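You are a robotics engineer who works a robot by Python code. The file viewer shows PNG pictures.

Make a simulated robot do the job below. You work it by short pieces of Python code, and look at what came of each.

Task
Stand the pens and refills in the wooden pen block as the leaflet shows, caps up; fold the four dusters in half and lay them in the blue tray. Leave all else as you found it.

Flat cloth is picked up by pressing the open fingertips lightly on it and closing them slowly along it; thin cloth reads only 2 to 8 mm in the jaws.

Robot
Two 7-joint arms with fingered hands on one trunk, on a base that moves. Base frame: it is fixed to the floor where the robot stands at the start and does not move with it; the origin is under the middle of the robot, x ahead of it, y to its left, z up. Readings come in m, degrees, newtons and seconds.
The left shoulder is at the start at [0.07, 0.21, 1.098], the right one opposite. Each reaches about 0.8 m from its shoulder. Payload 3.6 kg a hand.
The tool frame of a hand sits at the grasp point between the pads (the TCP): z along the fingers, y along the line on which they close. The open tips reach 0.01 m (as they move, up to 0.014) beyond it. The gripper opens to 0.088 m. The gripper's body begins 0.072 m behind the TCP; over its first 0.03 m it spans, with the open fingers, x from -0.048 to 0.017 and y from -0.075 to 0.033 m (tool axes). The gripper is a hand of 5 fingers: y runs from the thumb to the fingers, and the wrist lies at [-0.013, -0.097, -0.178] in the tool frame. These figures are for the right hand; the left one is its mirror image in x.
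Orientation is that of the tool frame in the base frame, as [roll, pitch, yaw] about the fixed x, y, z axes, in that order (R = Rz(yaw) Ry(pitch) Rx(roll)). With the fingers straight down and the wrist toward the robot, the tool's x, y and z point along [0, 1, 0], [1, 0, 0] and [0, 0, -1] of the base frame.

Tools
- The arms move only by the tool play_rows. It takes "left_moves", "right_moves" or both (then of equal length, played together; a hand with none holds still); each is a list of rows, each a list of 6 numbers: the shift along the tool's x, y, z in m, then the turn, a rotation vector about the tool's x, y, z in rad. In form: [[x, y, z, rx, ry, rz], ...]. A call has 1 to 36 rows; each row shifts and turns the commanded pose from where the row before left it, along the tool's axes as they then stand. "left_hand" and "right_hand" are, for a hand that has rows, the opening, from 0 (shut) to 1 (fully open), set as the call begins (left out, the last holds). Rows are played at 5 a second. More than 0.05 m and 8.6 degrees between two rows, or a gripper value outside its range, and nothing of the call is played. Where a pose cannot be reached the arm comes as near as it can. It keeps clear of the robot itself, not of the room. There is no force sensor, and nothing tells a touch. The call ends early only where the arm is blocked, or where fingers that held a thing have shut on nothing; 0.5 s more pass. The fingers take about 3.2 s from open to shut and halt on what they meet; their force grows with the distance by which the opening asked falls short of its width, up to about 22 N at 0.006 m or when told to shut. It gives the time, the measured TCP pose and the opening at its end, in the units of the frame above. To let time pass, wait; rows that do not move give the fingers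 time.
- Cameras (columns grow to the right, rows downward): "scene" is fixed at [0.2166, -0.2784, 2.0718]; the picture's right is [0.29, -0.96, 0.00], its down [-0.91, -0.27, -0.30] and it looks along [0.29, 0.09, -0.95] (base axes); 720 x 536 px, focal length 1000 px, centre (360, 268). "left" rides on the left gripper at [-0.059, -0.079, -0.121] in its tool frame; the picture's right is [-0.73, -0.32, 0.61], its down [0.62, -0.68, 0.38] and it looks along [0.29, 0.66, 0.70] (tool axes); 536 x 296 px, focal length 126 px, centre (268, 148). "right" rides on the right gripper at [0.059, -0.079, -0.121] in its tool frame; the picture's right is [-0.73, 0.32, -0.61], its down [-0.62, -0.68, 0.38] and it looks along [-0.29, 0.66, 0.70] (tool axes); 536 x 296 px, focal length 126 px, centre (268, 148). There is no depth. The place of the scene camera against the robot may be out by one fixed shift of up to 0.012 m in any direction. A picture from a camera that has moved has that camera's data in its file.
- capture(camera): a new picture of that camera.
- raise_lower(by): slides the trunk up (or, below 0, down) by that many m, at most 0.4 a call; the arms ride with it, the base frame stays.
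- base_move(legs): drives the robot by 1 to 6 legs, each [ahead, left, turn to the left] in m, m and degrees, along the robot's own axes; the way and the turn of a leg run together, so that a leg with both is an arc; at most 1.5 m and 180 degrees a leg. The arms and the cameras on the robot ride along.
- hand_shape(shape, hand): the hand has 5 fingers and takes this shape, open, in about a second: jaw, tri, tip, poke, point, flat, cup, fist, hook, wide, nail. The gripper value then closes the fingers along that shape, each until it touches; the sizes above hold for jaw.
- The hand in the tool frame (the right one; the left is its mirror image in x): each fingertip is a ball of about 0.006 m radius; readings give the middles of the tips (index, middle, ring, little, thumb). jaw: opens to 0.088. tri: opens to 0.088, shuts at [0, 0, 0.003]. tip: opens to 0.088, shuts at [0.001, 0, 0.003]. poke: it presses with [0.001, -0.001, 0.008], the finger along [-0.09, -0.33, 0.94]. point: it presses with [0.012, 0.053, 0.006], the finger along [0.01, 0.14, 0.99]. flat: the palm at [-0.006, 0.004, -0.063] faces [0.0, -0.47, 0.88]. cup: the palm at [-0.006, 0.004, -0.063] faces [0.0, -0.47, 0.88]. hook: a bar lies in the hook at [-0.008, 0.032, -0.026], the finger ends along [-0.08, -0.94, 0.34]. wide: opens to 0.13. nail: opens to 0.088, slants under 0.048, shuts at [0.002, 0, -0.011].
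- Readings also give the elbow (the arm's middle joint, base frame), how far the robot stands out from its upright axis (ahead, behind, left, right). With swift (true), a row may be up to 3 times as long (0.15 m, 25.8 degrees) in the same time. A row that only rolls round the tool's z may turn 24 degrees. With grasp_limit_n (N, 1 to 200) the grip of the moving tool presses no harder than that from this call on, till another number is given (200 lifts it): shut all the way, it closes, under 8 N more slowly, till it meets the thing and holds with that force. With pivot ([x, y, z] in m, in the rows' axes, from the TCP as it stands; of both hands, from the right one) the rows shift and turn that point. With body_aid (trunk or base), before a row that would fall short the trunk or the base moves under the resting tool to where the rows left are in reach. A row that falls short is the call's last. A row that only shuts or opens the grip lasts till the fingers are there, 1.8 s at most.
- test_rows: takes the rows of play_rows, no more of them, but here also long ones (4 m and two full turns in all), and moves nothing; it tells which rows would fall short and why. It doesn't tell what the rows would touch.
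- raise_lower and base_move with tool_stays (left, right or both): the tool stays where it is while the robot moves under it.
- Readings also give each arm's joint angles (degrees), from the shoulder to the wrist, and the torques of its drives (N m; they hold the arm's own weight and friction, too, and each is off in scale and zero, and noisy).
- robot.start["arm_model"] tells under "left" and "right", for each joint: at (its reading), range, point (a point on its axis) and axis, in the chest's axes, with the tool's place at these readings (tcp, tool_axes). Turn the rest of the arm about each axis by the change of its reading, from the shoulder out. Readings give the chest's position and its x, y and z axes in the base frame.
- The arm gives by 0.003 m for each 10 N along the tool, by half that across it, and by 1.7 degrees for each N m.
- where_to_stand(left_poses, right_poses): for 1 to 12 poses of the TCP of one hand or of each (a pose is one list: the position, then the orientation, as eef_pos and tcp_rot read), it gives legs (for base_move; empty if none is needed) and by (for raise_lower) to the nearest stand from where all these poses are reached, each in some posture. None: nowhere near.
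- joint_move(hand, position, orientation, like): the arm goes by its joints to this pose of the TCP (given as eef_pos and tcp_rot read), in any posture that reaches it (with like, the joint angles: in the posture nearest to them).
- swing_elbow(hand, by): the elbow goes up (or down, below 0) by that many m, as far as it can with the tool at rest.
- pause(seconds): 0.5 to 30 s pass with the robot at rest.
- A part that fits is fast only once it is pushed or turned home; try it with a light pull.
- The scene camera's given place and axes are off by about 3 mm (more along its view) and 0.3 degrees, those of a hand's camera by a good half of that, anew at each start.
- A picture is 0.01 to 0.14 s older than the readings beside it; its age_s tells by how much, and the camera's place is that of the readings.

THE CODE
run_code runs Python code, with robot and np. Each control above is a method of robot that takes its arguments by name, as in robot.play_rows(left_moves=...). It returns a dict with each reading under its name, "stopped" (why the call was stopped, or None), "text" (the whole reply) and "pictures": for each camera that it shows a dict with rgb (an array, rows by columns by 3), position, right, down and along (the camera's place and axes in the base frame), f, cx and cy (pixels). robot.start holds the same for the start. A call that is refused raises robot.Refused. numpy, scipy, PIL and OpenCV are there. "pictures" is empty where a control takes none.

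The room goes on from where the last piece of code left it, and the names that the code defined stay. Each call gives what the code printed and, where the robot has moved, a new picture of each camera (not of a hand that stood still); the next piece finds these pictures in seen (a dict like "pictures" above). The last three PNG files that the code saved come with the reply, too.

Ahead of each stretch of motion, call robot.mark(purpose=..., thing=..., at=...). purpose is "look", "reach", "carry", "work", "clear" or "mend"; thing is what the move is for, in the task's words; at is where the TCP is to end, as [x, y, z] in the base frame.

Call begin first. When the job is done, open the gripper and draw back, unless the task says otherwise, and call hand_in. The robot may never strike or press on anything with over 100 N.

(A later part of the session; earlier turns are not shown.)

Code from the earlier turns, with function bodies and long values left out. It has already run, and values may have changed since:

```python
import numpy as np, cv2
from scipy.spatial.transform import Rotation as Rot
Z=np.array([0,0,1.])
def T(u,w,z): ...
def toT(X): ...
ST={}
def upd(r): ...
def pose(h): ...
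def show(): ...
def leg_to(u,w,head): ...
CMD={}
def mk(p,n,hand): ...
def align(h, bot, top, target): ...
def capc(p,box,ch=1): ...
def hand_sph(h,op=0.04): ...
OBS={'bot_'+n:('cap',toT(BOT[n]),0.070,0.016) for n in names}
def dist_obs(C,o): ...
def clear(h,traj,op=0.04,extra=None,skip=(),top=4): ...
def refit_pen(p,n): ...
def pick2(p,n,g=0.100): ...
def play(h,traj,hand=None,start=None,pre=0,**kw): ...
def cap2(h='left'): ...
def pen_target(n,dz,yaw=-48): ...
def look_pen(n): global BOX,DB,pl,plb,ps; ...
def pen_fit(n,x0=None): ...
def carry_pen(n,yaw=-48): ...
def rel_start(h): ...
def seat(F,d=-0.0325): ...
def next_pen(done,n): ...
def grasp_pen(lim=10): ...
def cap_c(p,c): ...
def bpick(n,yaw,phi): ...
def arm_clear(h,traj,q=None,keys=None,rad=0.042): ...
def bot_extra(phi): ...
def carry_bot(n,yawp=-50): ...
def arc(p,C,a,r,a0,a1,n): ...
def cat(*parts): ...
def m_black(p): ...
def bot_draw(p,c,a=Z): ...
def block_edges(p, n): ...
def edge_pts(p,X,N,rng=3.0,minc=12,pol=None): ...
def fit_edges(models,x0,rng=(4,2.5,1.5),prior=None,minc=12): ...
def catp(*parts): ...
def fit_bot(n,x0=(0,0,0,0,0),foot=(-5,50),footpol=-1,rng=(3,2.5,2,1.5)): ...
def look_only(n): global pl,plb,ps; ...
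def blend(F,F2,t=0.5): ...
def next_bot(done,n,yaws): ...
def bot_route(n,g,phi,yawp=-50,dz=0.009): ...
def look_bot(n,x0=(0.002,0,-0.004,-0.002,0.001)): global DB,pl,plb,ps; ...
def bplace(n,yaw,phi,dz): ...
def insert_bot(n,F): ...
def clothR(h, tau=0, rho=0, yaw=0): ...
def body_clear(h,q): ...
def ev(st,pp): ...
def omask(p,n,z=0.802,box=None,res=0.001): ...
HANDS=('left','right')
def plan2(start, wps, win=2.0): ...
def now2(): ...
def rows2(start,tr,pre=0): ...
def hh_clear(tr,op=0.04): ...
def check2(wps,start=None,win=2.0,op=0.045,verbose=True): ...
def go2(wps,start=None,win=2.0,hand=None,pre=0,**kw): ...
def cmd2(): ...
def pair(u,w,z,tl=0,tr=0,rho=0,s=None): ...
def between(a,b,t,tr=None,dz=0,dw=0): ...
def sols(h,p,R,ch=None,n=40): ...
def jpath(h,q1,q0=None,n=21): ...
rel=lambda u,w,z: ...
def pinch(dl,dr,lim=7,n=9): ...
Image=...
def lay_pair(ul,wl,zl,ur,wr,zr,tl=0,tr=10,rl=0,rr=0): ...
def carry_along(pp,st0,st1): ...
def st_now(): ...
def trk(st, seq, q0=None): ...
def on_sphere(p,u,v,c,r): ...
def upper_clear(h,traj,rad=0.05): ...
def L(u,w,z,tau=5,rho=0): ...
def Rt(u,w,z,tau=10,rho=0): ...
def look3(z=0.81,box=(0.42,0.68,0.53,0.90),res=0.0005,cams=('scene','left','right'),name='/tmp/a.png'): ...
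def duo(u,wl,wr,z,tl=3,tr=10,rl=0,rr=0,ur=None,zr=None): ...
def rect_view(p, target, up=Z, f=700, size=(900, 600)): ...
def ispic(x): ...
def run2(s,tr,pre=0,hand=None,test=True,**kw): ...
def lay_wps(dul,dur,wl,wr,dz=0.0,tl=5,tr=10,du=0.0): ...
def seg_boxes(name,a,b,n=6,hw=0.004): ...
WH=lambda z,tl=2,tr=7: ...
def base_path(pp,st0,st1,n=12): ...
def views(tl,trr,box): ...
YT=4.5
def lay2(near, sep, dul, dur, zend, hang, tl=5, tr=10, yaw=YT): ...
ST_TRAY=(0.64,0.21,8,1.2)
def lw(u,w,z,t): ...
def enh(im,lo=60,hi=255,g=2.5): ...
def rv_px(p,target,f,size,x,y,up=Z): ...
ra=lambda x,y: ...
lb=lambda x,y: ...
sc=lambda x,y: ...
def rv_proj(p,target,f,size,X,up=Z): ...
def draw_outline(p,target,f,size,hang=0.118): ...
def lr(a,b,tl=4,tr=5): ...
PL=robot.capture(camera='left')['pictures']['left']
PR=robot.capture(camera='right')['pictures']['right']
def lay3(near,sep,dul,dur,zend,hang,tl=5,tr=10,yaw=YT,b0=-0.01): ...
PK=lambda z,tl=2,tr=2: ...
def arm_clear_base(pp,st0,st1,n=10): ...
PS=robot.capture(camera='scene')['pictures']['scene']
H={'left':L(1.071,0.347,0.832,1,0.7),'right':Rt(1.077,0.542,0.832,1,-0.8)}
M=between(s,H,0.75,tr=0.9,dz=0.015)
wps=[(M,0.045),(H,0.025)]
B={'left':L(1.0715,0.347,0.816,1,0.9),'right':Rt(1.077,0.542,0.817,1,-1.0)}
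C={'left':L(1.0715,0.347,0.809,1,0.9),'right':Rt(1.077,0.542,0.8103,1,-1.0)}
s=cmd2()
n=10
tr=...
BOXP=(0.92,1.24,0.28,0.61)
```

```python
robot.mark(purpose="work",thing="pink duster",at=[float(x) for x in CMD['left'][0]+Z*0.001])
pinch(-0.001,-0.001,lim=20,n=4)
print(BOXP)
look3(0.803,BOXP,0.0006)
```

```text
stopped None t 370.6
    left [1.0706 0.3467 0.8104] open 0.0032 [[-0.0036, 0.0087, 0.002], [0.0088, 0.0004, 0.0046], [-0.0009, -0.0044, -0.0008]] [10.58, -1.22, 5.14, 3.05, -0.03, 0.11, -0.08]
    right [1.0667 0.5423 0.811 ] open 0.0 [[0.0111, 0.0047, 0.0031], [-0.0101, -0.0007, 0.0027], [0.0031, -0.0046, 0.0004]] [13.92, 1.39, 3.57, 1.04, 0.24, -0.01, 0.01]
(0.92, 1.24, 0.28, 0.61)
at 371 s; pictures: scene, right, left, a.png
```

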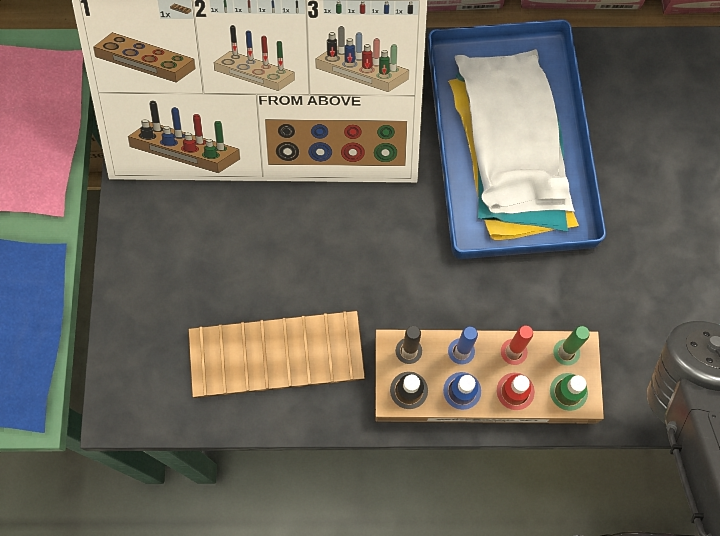

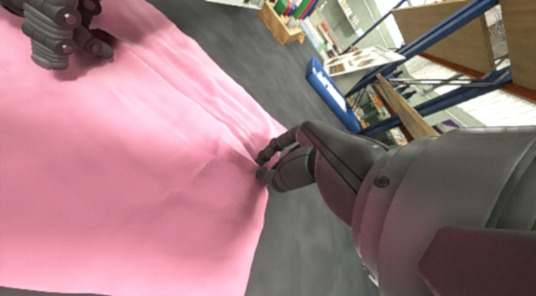

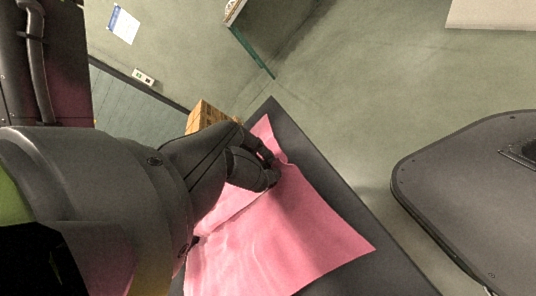

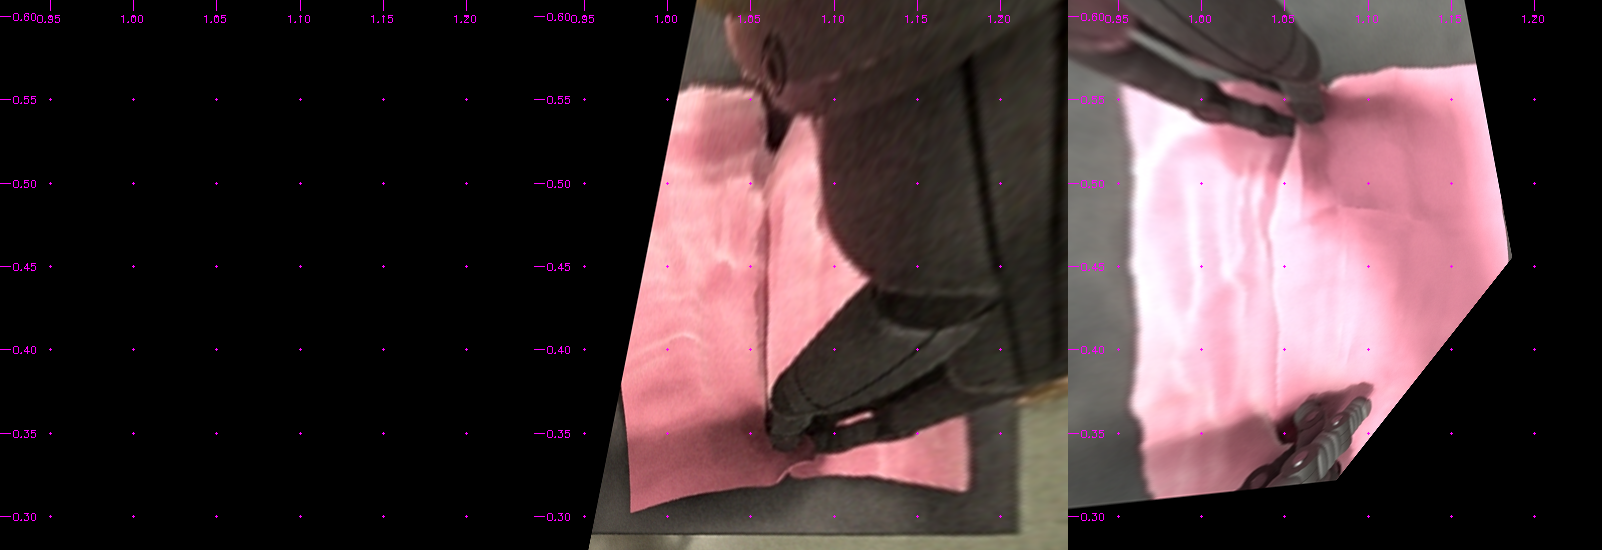

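```python
wps=[({'left':L(1.0712,0.348,0.825,1,0.9),'right':Rt(1.068,0.541,0.826,1,-1.0)},0.008),
     ({'left':L(1.0700,0.350,0.855,2,0.6),'right':Rt(1.068,0.539,0.855,3,-0.7)},0.015)]
robot.mark(purpose="carry",thing="pink duster",at=[float(x) for x in wps[-1][0]['left'][0]])
s=cmd2();tr=plan2(s,wps,1.5)
run2(s,tr)
look3(0.803,BOXP,0.0006,cams=('left','right'))
Image.fromarray(rect_view(PL,T(1.07,0.40,0.84),f=500,size=(1000,700))).save('/tmp/b.png')
Image.fromarray(rect_view(PR,T(1.07,0.48,0.84),f=500,size=(1100,700))).save('/tmp/c.png')
```

```text
6 rows; stopped None t 372.5
    left [1.0694 0.3502 0.8547] err [-0.6  0.2 -0.3] open 0.0009 q [61.5, 12.2, -90.5, 99.8, 57.8, -50.8, 2.4] tips [[-0.0058, 0.0102, 0.0034], [0.0104, -0.0019, 0.003], [-0.0031, -0.0016, -0.0002]]
    right [1.0671 0.5392 0.8544] err [-0.9  0.2 -0.6] open 0.0 q [74.5, 34.2, -95.5, 67.3, -58.9, 54.9, 102.3] tips [[0.003, 0.0055, 0.0031], [-0.0089, -0.0009, 0.0027], [0.0026, -0.0051, 0.0008]]
at 372 s; pictures: scene, right, left, a.png, b.png, c.png
```

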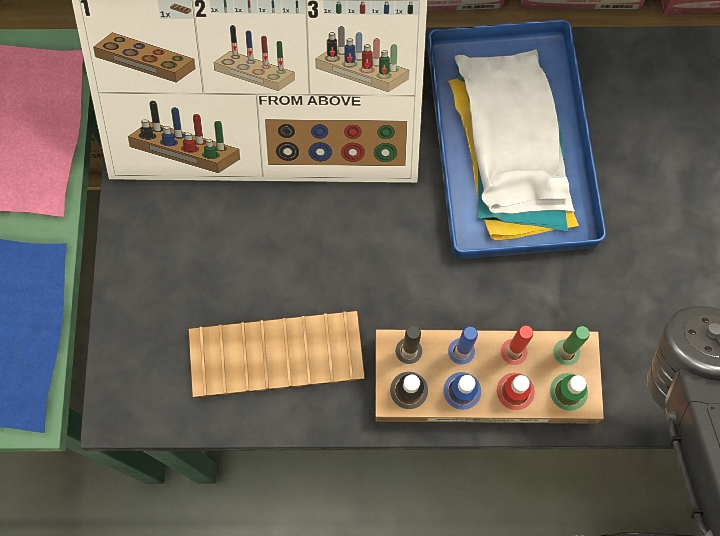

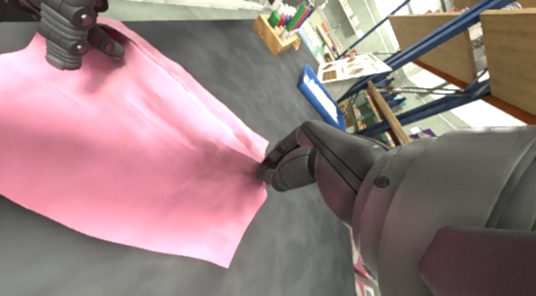

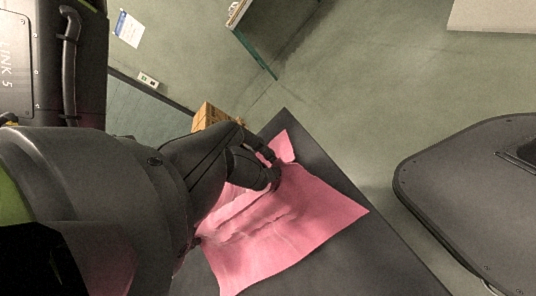

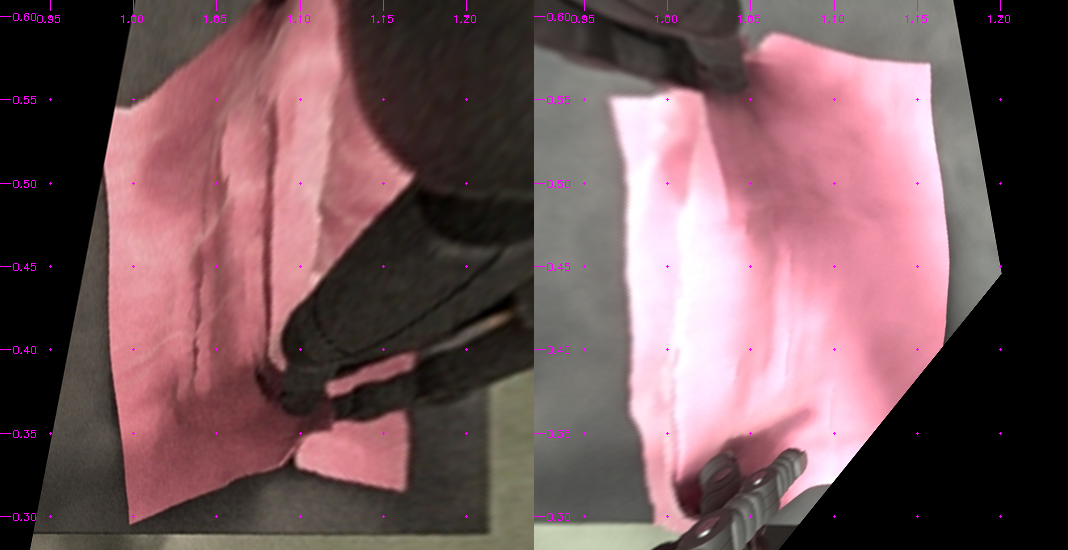

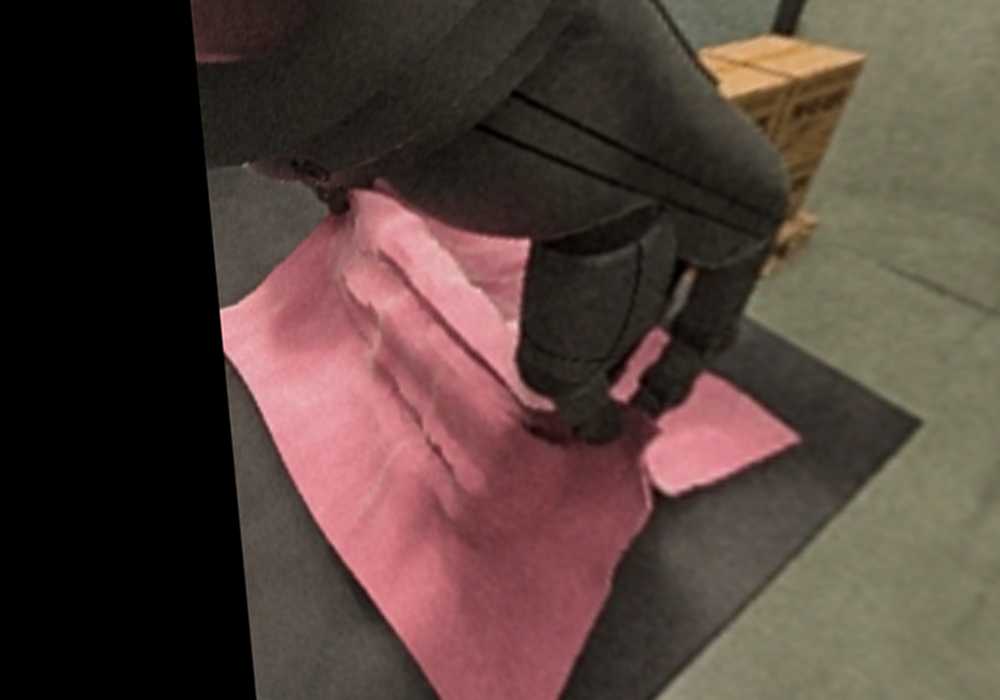

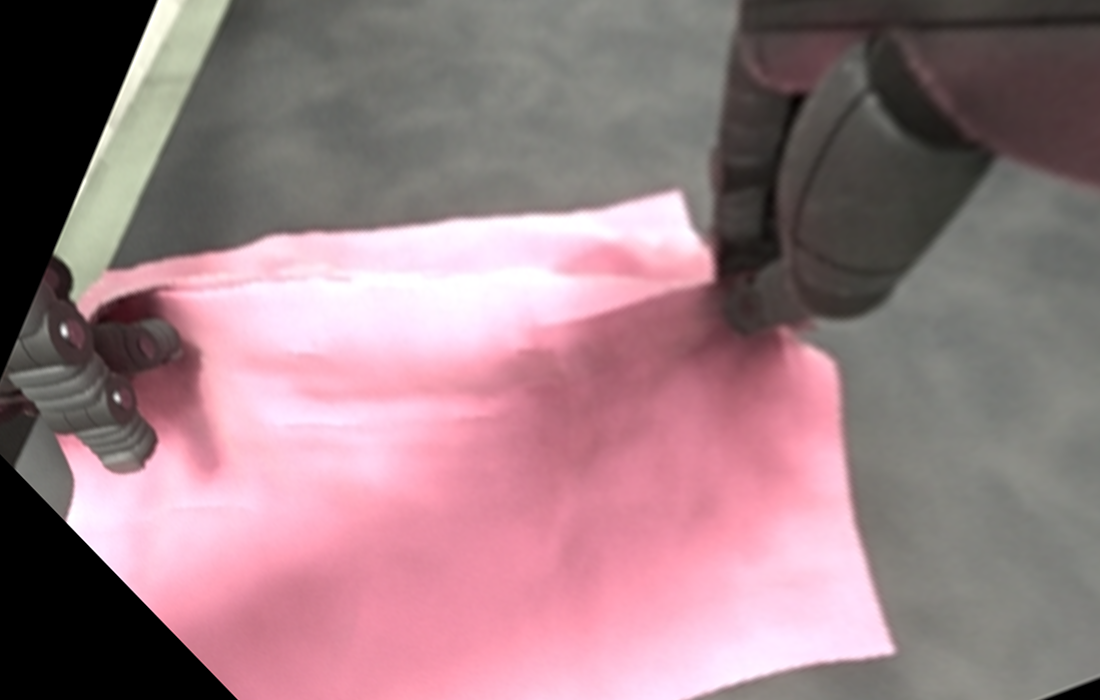

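```python
print(YT,ST_TRAY,st_now())
LW=lay3(near=(0.495,0.618),sep=0.188,dul=-0.002,dur=0.0,zend=0.835,hang=0.133)
for d,v in LW: print([toT(d[h][0]) for h in HANDS])
first=LW[0][0]
pre=carry_along(first,ST_TRAY,st_now())
print('pre',[toT(pre[h][0]) for h in HANDS])
print(arm_clear_base(pre,st_now(),ST_TRAY))
print(OBS)
for t in np.linspace(0,1,7):
    st=np.array(st_now())+(np.array(ST_TRAY)-np.array(st_now()))*t
    pp=carry_along(pre,st_now(),tuple(st));print(round(t,2),[toT(pp[h][0]) for h in HANDS])
```

```text
4.5 (0.64, 0.21, 8, 1.2) (np.float64(0.9001530804179553), np.float64(-0.014015413446137007), np.float64(-3.8499999999999996), 1.2013)
[array([0.6832, 0.6228, 0.9553]), array([0.6704, 0.8104, 0.9553])]
[array([0.6516, 0.6213, 0.9479]), array([0.6388, 0.8089, 0.9479])]
[array([0.6251, 0.6217, 0.9416]), array([0.6123, 0.8093, 0.9416])]
[array([0.5964, 0.622 , 0.9289]), array([0.5837, 0.8095, 0.9289])]
[array([0.5689, 0.6218, 0.9121]), array([0.5562, 0.8094, 0.9121])]
[array([0.5404, 0.6206, 0.8899]), array([0.5277, 0.8082, 0.8899])]
[array([0.513 , 0.6194, 0.8624]), array([0.5002, 0.807 , 0.8624])]
[array([0.493 , 0.6178, 0.835 ]), array([0.4802, 0.8054, 0.835 ])]
pre [array([1.0272, 0.3811, 0.9566]), array([1.0532, 0.5673, 0.9566])]
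{'left': (0.123, 'pen_red', np.float64(0.3)), 'right': (0.035, 'shelf', np.float64(1.0))}
{'block': ('box', [0.347, 0.321, 0.8], [0.628, 0.434, 0.8415]), 'table': ('box', [-1.0, 0.287, 0.7], [1.22, 0.885, 0.801]), 'shelf': ('box', [-1.0, 0.89, 0.3], [1.3, 1.3, 2.2]), 'leaflet': ('leaf',), 'pen_green': ('cap', array([0.5875, 0.4052, 0.8108]), 0.122, 0.0095), 'pen_red': ('cap', array([0.5212, 0.4054, 0.8116]), 0.122, 0.0095), 'pen_blue': ('cap', array([0.4554, 0.4067, 0.8111]), 0.122, 0.0095), 'pen_black': ('cap', array([0.3892, 0.407 , 0.8117]), 0.122, 0.0095), 'seat_green': ('cap', array([0.5877, 0.3542, 0.8111]), 0.072, 0.0125), 'seat_red': ('cap', array([0.5217, 0.3552, 0.811 ]), 0.072, 0.0125), 'seat_blue': ('cap', array([0.4557, 0.3558, 0.811 ]), 0.072, 0.0125), 'seat_black': ('cap', array([0.3899, 0.3568, 0.811 ]), 0.072, 0.0125), 'trayL0': ('box', [np.float64(0.44566666666666666), np.float64(0.541), 0.8], [np.float64(0.458), np.float64(0.6040000000000001), 0.835]), 'trayL1': ('box', [np.float64(0.44133333333333336), np.float64(0.5960000000000001), 0.8], [np.float64(0.45366666666666666), np.float64(0.659), 0.835]), 'trayL2': ('box', [np.float64(0.437), np.float64(0.651), 0.8], [np.float64(0.44933333333333336), np.float64(0.714), 0.835]), 'trayL3': ('box', [np.float64(0.43266666666666664), np.float64(0.706), 0.8], [np.float64(0.445), np.float64(0.769), 0.835]), 'trayL4': ('box', [np.float64(0.42833333333333334), np.float64(0.761), 0.8], [np.float64(0.44066666666666665), np.float64(0.8240000000000001), 0.835]), 'trayL5': ('box', [np.float64(0.424), np.float64(0.8160000000000001), 0.8], [np.float64(0.43633333333333335), np.float64(0.879), 0.835]), 'trayR0': ('box', [np.float64(0.6436666666666667), np.float64(0.556), 0.8], [np.float64(0.656), np.float64(0.6181666666666668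), 0.835]), 'trayR1': ('box', [np.float64(0.6393333333333333), np.float64(0.6101666666666667), 0.8], [np.float64(0.6516666666666667), np.float64(0.6723333333333333), 0.835]), 'trayR2': ('box', [np.float64(0.635), np.float64(0.6643333333333333), 0.8], [np.float64(0.6473333333333333), np.float64(0.7265), 0.835]), 'trayR3': ('box', [np.float64(0.6306666666666667), np.float64(0.7185), 0.8], [np.float64(0.643), np.float64(0.7806666666666667), 0.835]), 'trayR4': ('box', [np.float64(0.6263333333333333), np.float64(0.7726666666666667), 0.8], [np.float64(0.6386666666666667), np.float64(0.8348333333333333), 0.835]), 'trayR5': ('box', [np.float64(0.622), np.float64(0.8268333333333333), 0.8], [np.float64(0.6343333333333333), np.float64(0.889), 0.835]), 'trayN0': ('box', [np.float64(0.45), np.float64(0.539), 0.8], [np.float64(0.524), np.float64(0.552), 0.835]), 'trayN1': ('box', [np.float64(0.516), np.float64(0.544), 0.8], [np.float64(0.5900000000000001), np.float64(0.557), 0.835]), 'trayN2': ('box', [np.float64(0.5820000000000001), np.float64(0.549), 0.8], [np.float64(0.656), np.float64(0.562), 0.835]), 'trayF0': ('box', [np.float64(0.424), np.float64(0.864), 0.8], [np.float64(0.498), np.float64(0.877), 0.835]), 'trayF1': ('box', [np.float64(0.49), np.float64(0.869), 0.8], [np.float64(0.5640000000000001), np.float64(0.882), 0.835]), 'trayF2': ('box', [np.float64(0.556), np.float64(0.874), 0.8], [np.float64(0.63), np.float64(0.887), 0.835])}
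0.0 [array([1.0272, 0.3811, 0.9566]), array([1.0532, 0.5673, 0.9566])]
0.17 [array([0.9702, 0.4226, 0.9564]), array([0.9898, 0.6096, 0.9564])]
0.33 [array([0.913 , 0.4636, 0.9562]), array([0.9261, 0.6511, 0.9562])]
0.5 [array([0.8557, 0.5041, 0.956 ]), array([0.8623, 0.692 , 0.956 ])]
0.67 [array([0.7983, 0.5442, 0.9558]), array([0.7985, 0.7322, 0.9558])]
0.83 [array([0.7408, 0.5837, 0.9556]), array([0.7345, 0.7716, 0.9556])]
1.0 [array([0.6832, 0.6228, 0.9553]), array([0.6704, 0.8104, 0.9553])]
at 372 s; pictures: none, as the robot has not moved
```

```python
look3(0.812,(0.40,0.68,0.53,0.90),0.0004,cams=('scene',))
Image.fromarray(PS['rgb'][30:260,420:620]).resize((800,920),Image.LANCZOS).save('/tmp/b.png')
```

```text
at 372 s; pictures: a.png, b.png
```

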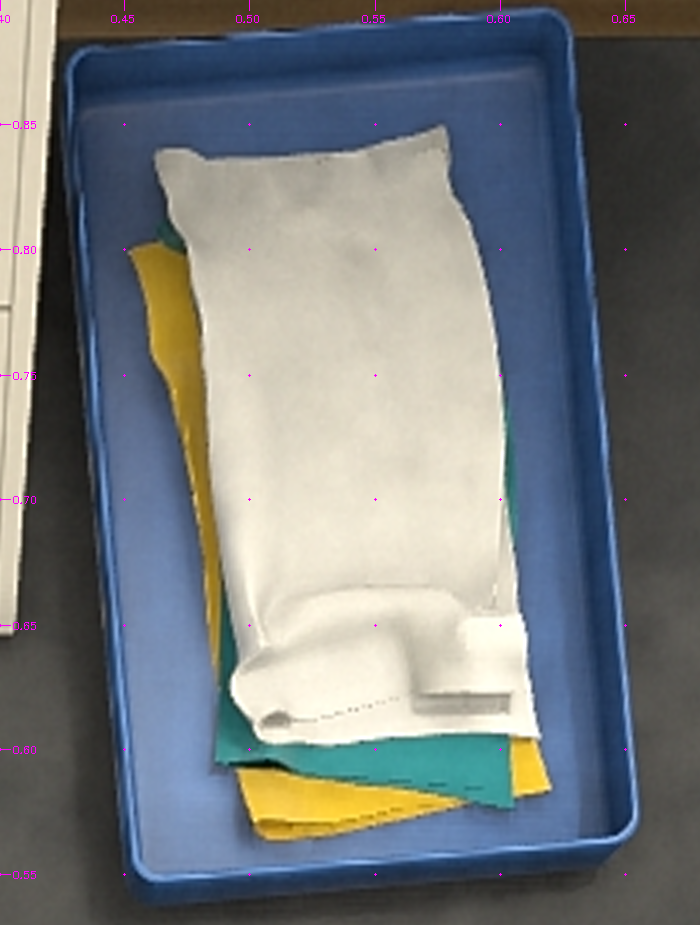

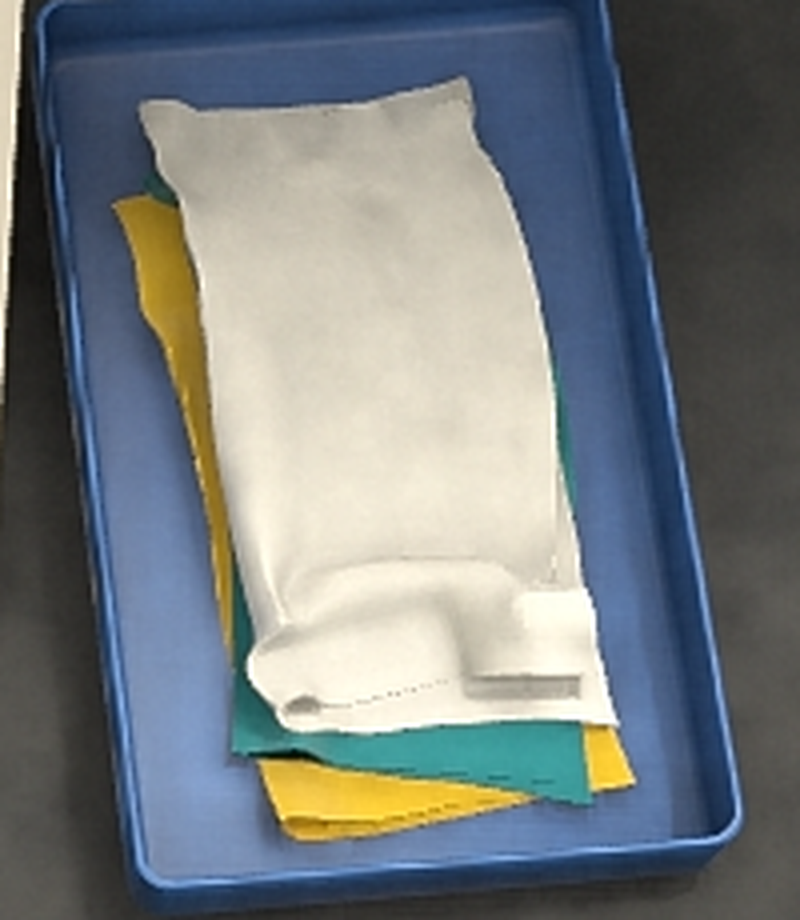

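```python
first={h:(LW[0][0][h][0]+T(0.02,0.001,0)-T(0,0,0)+Z*0.011,LW[0][0][h][1]) for h in HANDS}
print([toT(first[h][0]) for h in HANDS])
pre=carry_along(first,ST_TRAY,st_now())
print('pre',[toT(pre[h][0]) for h in HANDS])
s=cmd2()
mid={}
for h in HANDS:
    a=0.45
    p=s[h][0]*(1-a)+pre[h][0]*a;p[2]=0.925
    R=(Rot.from_rotvec(Rot.from_matrix(pre[h][1]@s[h][1].T).as_rotvec()*a)*Rot.from_matrix(s[h][1])).as_matrix()
    mid[h]=(p,R)
wps=[(mid,0.018),(pre,0.018)]
print(np.linalg.norm(mid['left'][0]-mid['right'][0]),np.linalg.norm(pre['left'][0]-pre['right'][0]))
ok=check2(wps,start=s,op=0.0,win=1.5)
print(arm_clear_base(pre,st_now(),ST_TRAY))
if ok:
    robot.mark(purpose="carry",thing="pink duster",at=[float(x) for x in pre['left'][0]])
    go2(wps,start=s,win=1.5)
    print([ST[h+'_fingertips'] for h in HANDS])
    PL=robot.capture(camera='left')['pictures']['left'];PR=robot.capture(camera='right')['pictures']['right']
    c=(pre['left'][0]+pre['right'][0])/2-Z*0.05
    Image.fromarray(rect_view(PL,c,f=450,size=(1000,700))).save('/tmp/b.png')
    Image.fromarray(rect_view(PR,c,f=450,size=(1100,700))).save('/tmp/c.png')
```

```text
[array([0.7032, 0.6238, 0.9663]), array([0.6904, 0.8114, 0.9663])]
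pre [array([1.047 , 0.378 , 0.9676]), array([1.073 , 0.5642, 0.9676])]
0.1880396000243918 0.1880106379968962
9 rows: every row is in reach hand-hand 0.077
    left [(0.334, 'pen_green', 0, 20), (0.339, 'block', 0, 20), (0.344, 'seat_green', 0, 20)] ((0.116, 'pen_green', 0), array([ 74.,  16., -83., 105.,  75., -59.,  -8.]))
    right [(0.283, 'shelf', 8, 13), (0.384, 'trayN2', 0, 11), (0.384, 'trayR0', 0, 11)] ((0.194, 'table', 0), array([ 87.,  40., -96.,  79., -64.,  52., 118.]))
{'left': (0.127, 'pen_green', np.float64(0.2)), 'right': (0.034, 'shelf', np.float64(1.0))}
9 rows; stopped None t 374.8
    left [1.0464 0.3783 0.967 ] err [-0.6  0.3 -0.6] 0.14 open 0.0001 q [73.9, 16.3, -82.9, 105.6, 74.9, -58.9, -7.4] tq [13.11, -0.92, 6.87, 2.09, 0.05, 0.43, -0.1]
    right [1.0723 0.5646 0.9671] err [-0.7  0.5 -0.5] 0.13 open 0.0 q [87.1, 40.3, -95.7, 79.6, -64.8, 52.0, 118.9] tq [14.47, 0.31, 5.12, 0.54, 0.16, -0.44, 0.04]
[[[-0.008, 0.0102, 0.0034], [0.0104, -0.0019, 0.003], [0.0235, -0.0018, 0.0011], [0.0366, 0.0339, -0.0109], [-0.0031, -0.0001, -0.0002]], [[0.003, 0.0055, 0.0031], [-0.0089, -0.0009, 0.0027], [-0.0224, -0.002, -0.0007], [-0.0361, 0.0343, -0.0103], [0.0026, -0.0051, 0.0008]]]
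at 375 s; pictures: scene, right, left, b.png, c.png
```

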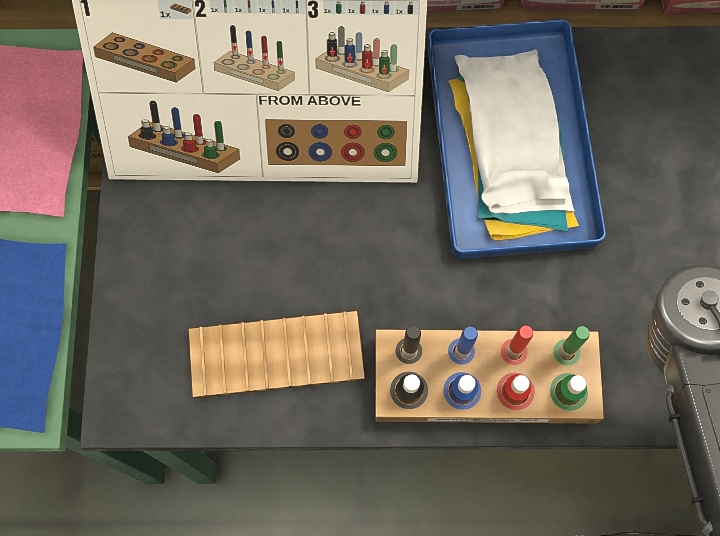

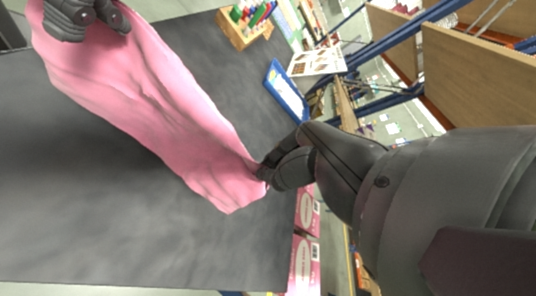

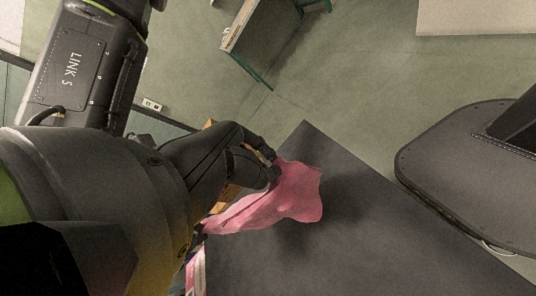

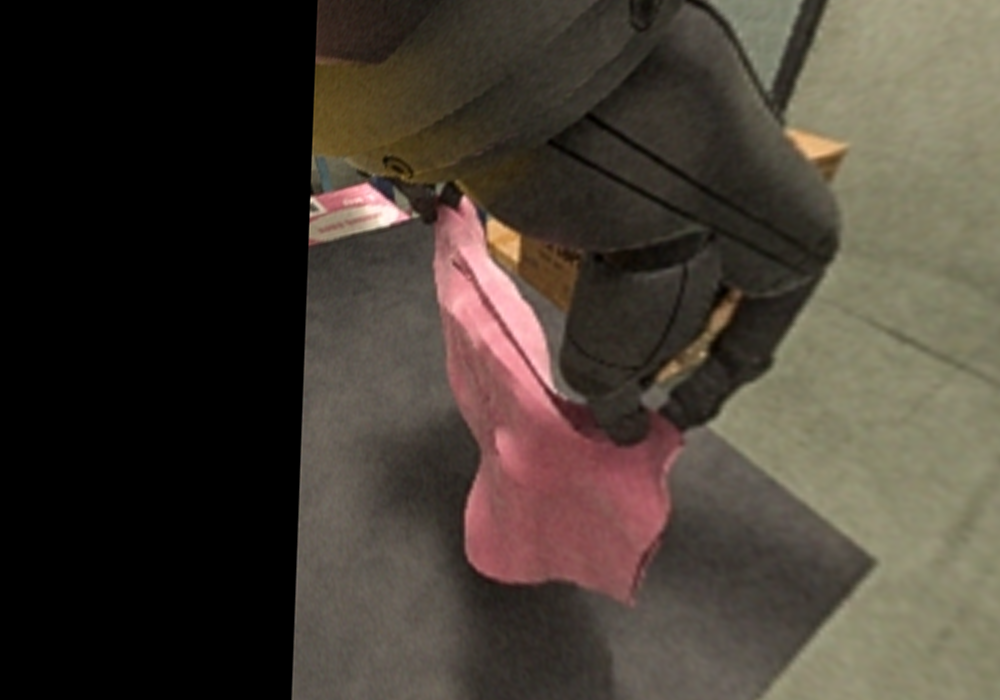

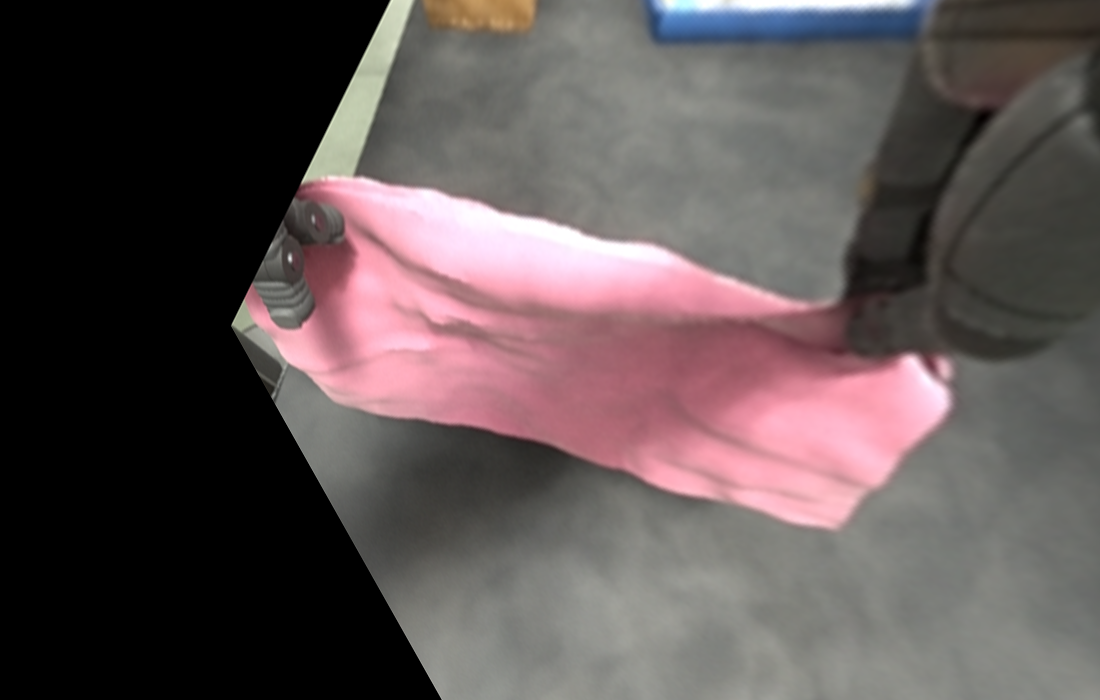

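```python
robot.mark(purpose="carry",thing="pink duster",at=[float(x) for x in first['left'][0]])
r=upd(robot.base_move(legs=[leg_to(*ST_TRAY[:3])]));show()
print([ST[h+'_fingertips'] for h in HANDS])
look3(0.84,(0.45,0.85,0.53,0.90),0.0007)
c=(pose('left')[0]+pose('right')[0])/2-Z*0.05
Image.fromarray(rect_view(PL,c,f=450,size=(1000,700))).save('/tmp/b.png')
Image.fromarray(rect_view(PR,c,f=450,size=(1100,700))).save('/tmp/c.png')
```

```text
t 377.9 stopped None base [0.639 0.203 8.05 ] chest z 1.2018
  left [0.7032 0.6227 0.967 ] [179.9, -5.1, 21.3] open 0.0001 q [73.9, 16.3, -82.9, 105.6, 74.9, -59.0, -7.3] elbow [0.3252 0.5287 1.121 ]
  right [0.6905 0.8106 0.9677] [179.9, 10.0, -158.9] open 0.0 q [87.2, 40.3, -95.7, 79.6, -64.8, 52.0, 118.9] elbow [0.9805 0.579  1.187 ]
[[[-0.008, 0.0102, 0.0034], [0.0104, -0.0019, 0.003], [0.0235, -0.0018, 0.0011], [0.0366, 0.0339, -0.0109], [-0.0031, -0.0001, -0.0002]], [[0.003, 0.0055, 0.0031], [-0.0089, -0.0009, 0.0027], [-0.0224, -0.002, -0.0007], [-0.0361, 0.0343, -0.0103], [0.0026, -0.0051, 0.0008]]]
at 378 s; pictures: scene, right, left, a.png, b.png, c.png
```

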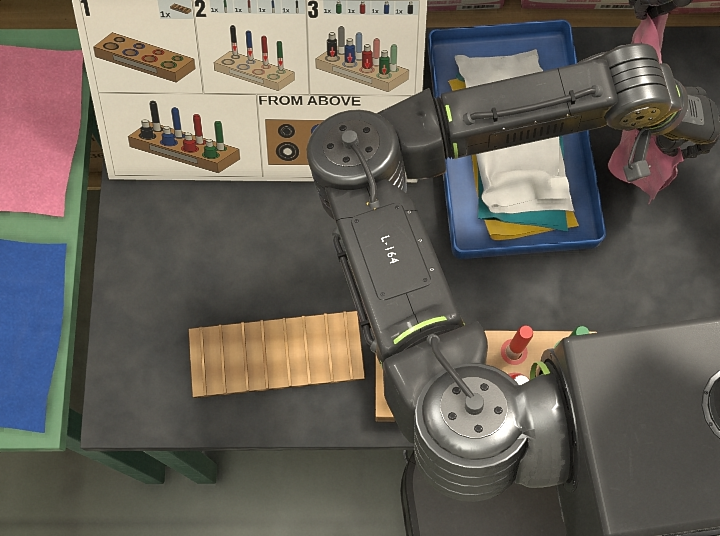

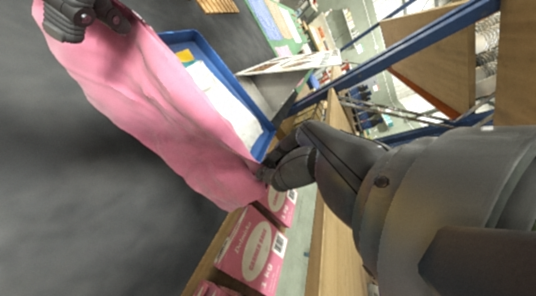

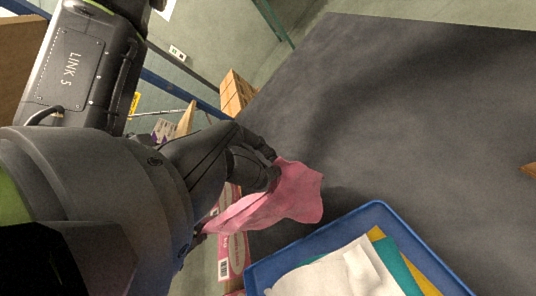

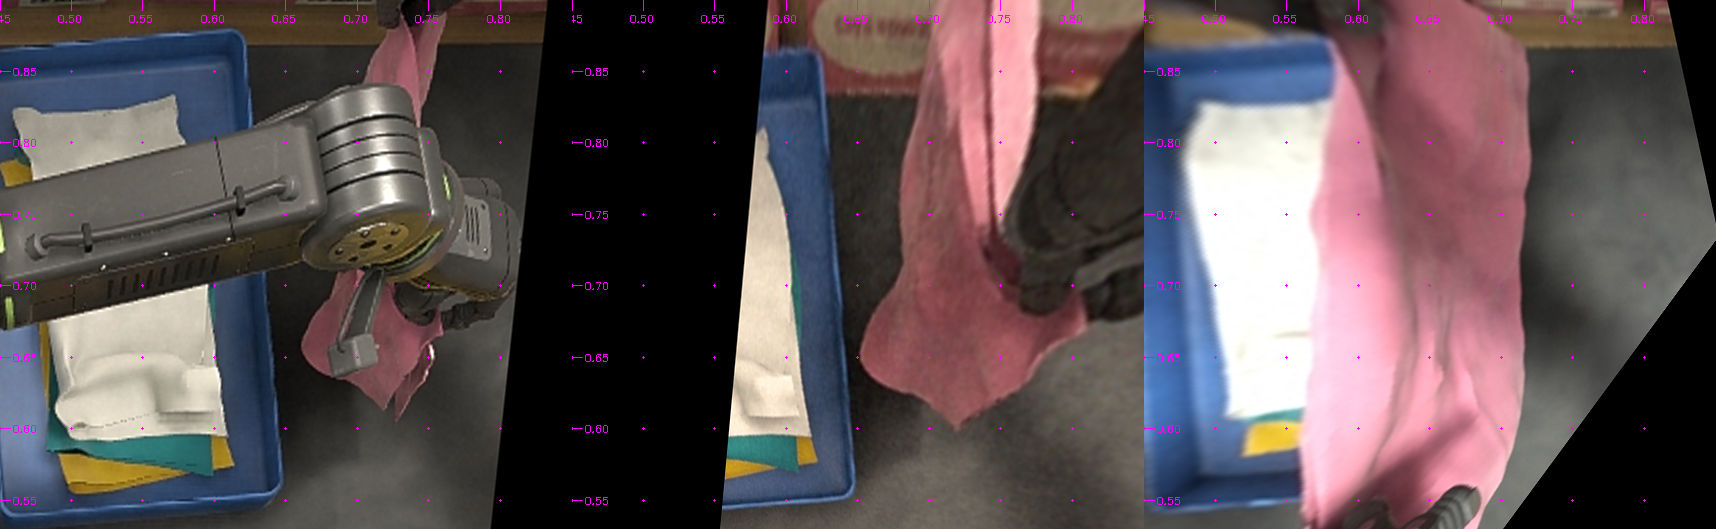

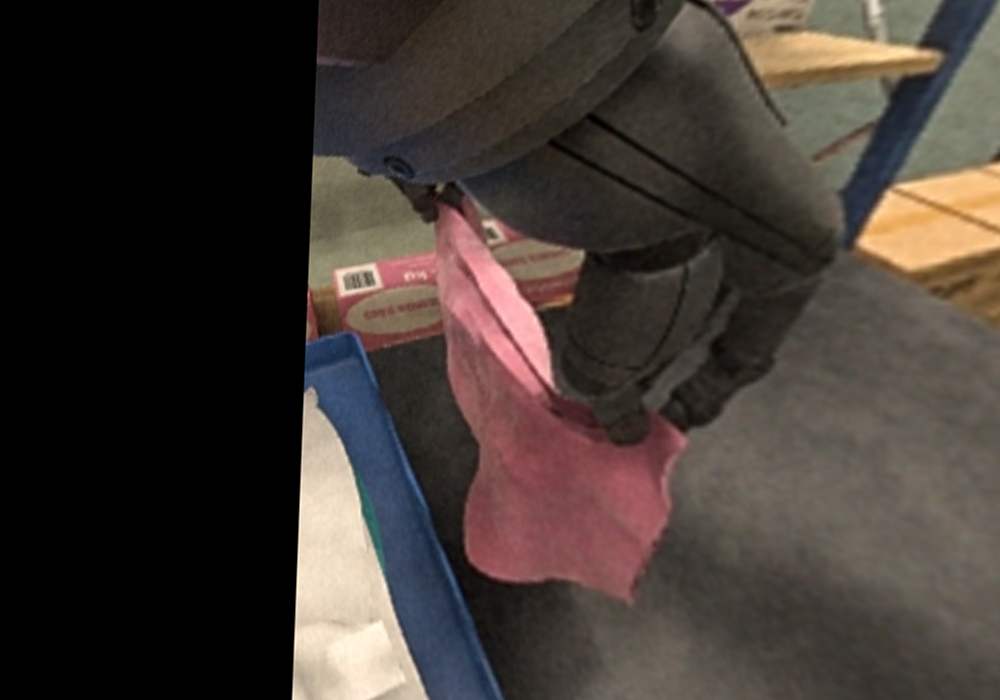

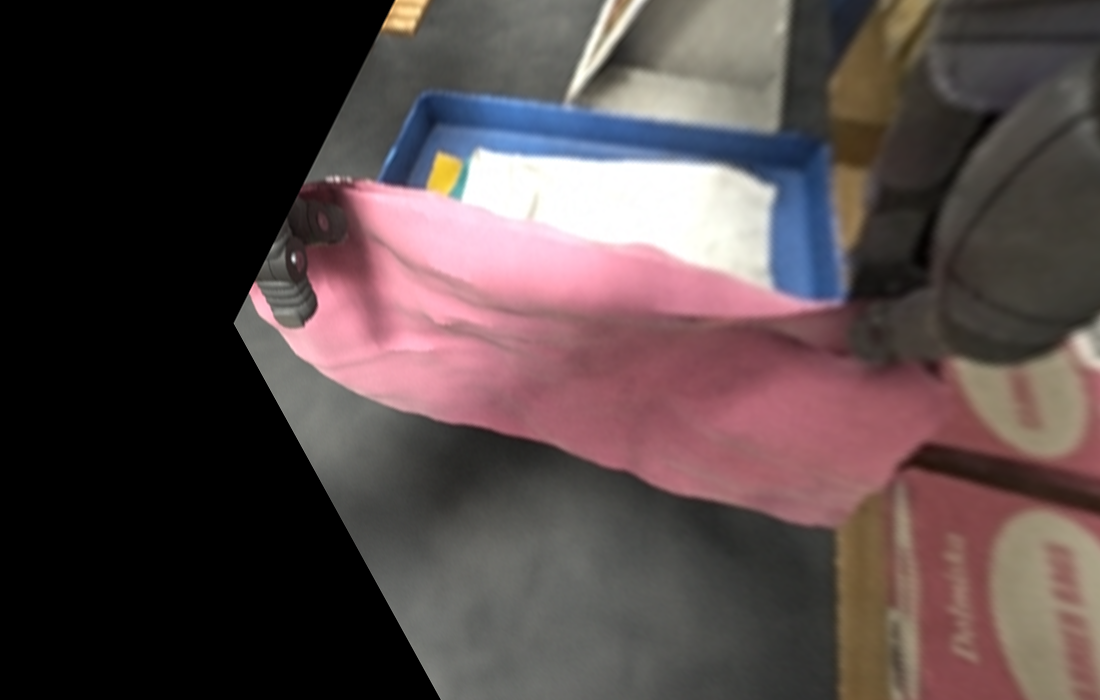

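```python
LW=lay3(near=(0.495,0.620),sep=0.190,dul=-0.002,dur=0.0,zend=0.836,hang=0.131,b0=-0.014)
for d,v in LW: print([toT(d[h][0]) for h in HANDS])
s=now2()
ok=check2(LW,start=s,op=0.0,win=1.5)
if ok:
    robot.mark(purpose="carry",thing="pink duster",at=[float(x) for x in LW[-1][0]['left'][0]])
    go2(LW,start=s,win=1.5)
    print([ST[h+'_fingertips'] for h in HANDS])
    look3(0.82,(0.40,0.68,0.53,0.90),0.0006)
    c=T(0.54,0.70,0.82)
    Image.fromarray(rect_view(PL,c,f=450,size=(1000,700))).save('/tmp/b.png')
    Image.fromarray(rect_view(PR,c,f=450,size=(1100,700))).save('/tmp/c.png')
```

```text
[array([0.6807, 0.6206, 0.9545]), array([0.6678, 0.8101, 0.9545])]
[array([0.6495, 0.6195, 0.9472]), array([0.6366, 0.8091, 0.9472])]
[array([0.6233, 0.621 , 0.941 ]), array([0.6104, 0.8105, 0.941 ])]
[array([0.595 , 0.6223, 0.9285]), array([0.5821, 0.8118, 0.9285])]
[array([0.5679, 0.6229, 0.9119]), array([0.5549, 0.8125, 0.9119])]
[array([0.5398, 0.6221, 0.8901]), array([0.5268, 0.8117, 0.8901])]
[array([0.5127, 0.6214, 0.863 ]), array([0.4998, 0.811 , 0.863 ])]
[array([0.493 , 0.6198, 0.836 ]), array([0.4801, 0.8094, 0.836 ])]
15 rows: every row is in reach hand-hand 0.077
    left [(0.021, 'trayL0', 14, 5), (0.021, 'trayL1', 14, 5), (0.039, 'trayL2', 14, 5)] ((0.098, 'leaflet', 14), array([ 59.,  48., -85., 106.,  87., -46., -46.]))
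    right [(0.022, 'trayL4', 14, 3), (0.026, 'trayL5', 14, 4), (0.031, 'trayL3', 14, 3)] ((0.047, 'shelf', 9), array([ 72.,  -2., -95.,  34., -66.,  44., 112.]))
15 rows; stopped None t 383.9
    left [0.4928 0.62   0.8358] err [-0.2  0.1 -0.2] 0.2 open 0.0001 q [58.1, 48.0, -84.4, 106.4, 86.3, -46.5, -45.8] tq [10.75, 2.15, 6.13, 3.35, 0.23, 0.32, -0.02]
    right [0.4794 0.8097 0.8358] err [-0.7  0.3 -0.2] 0.22 open 0.0 q [72.1, -1.3, -95.8, 36.7, -67.1, 43.2, 113.5] tq [15.46, -0.42, 2.99, 1.08, 0.1, -0.46, 0.02]
[[[-0.008, 0.0102, 0.0034], [0.0104, -0.0019, 0.003], [0.0235, -0.0018, 0.0011], [0.0366, 0.0339, -0.0109], [-0.0031, -0.0001, -0.0002]], [[0.003, 0.0055, 0.0031], [-0.0089, -0.0009, 0.0027], [-0.0224, -0.002, -0.0007], [-0.0361, 0.0343, -0.0103], [0.0026, -0.0051, 0.0008]]]
at 384 s; pictures: scene, right, left, a.png, b.png, c.png
```

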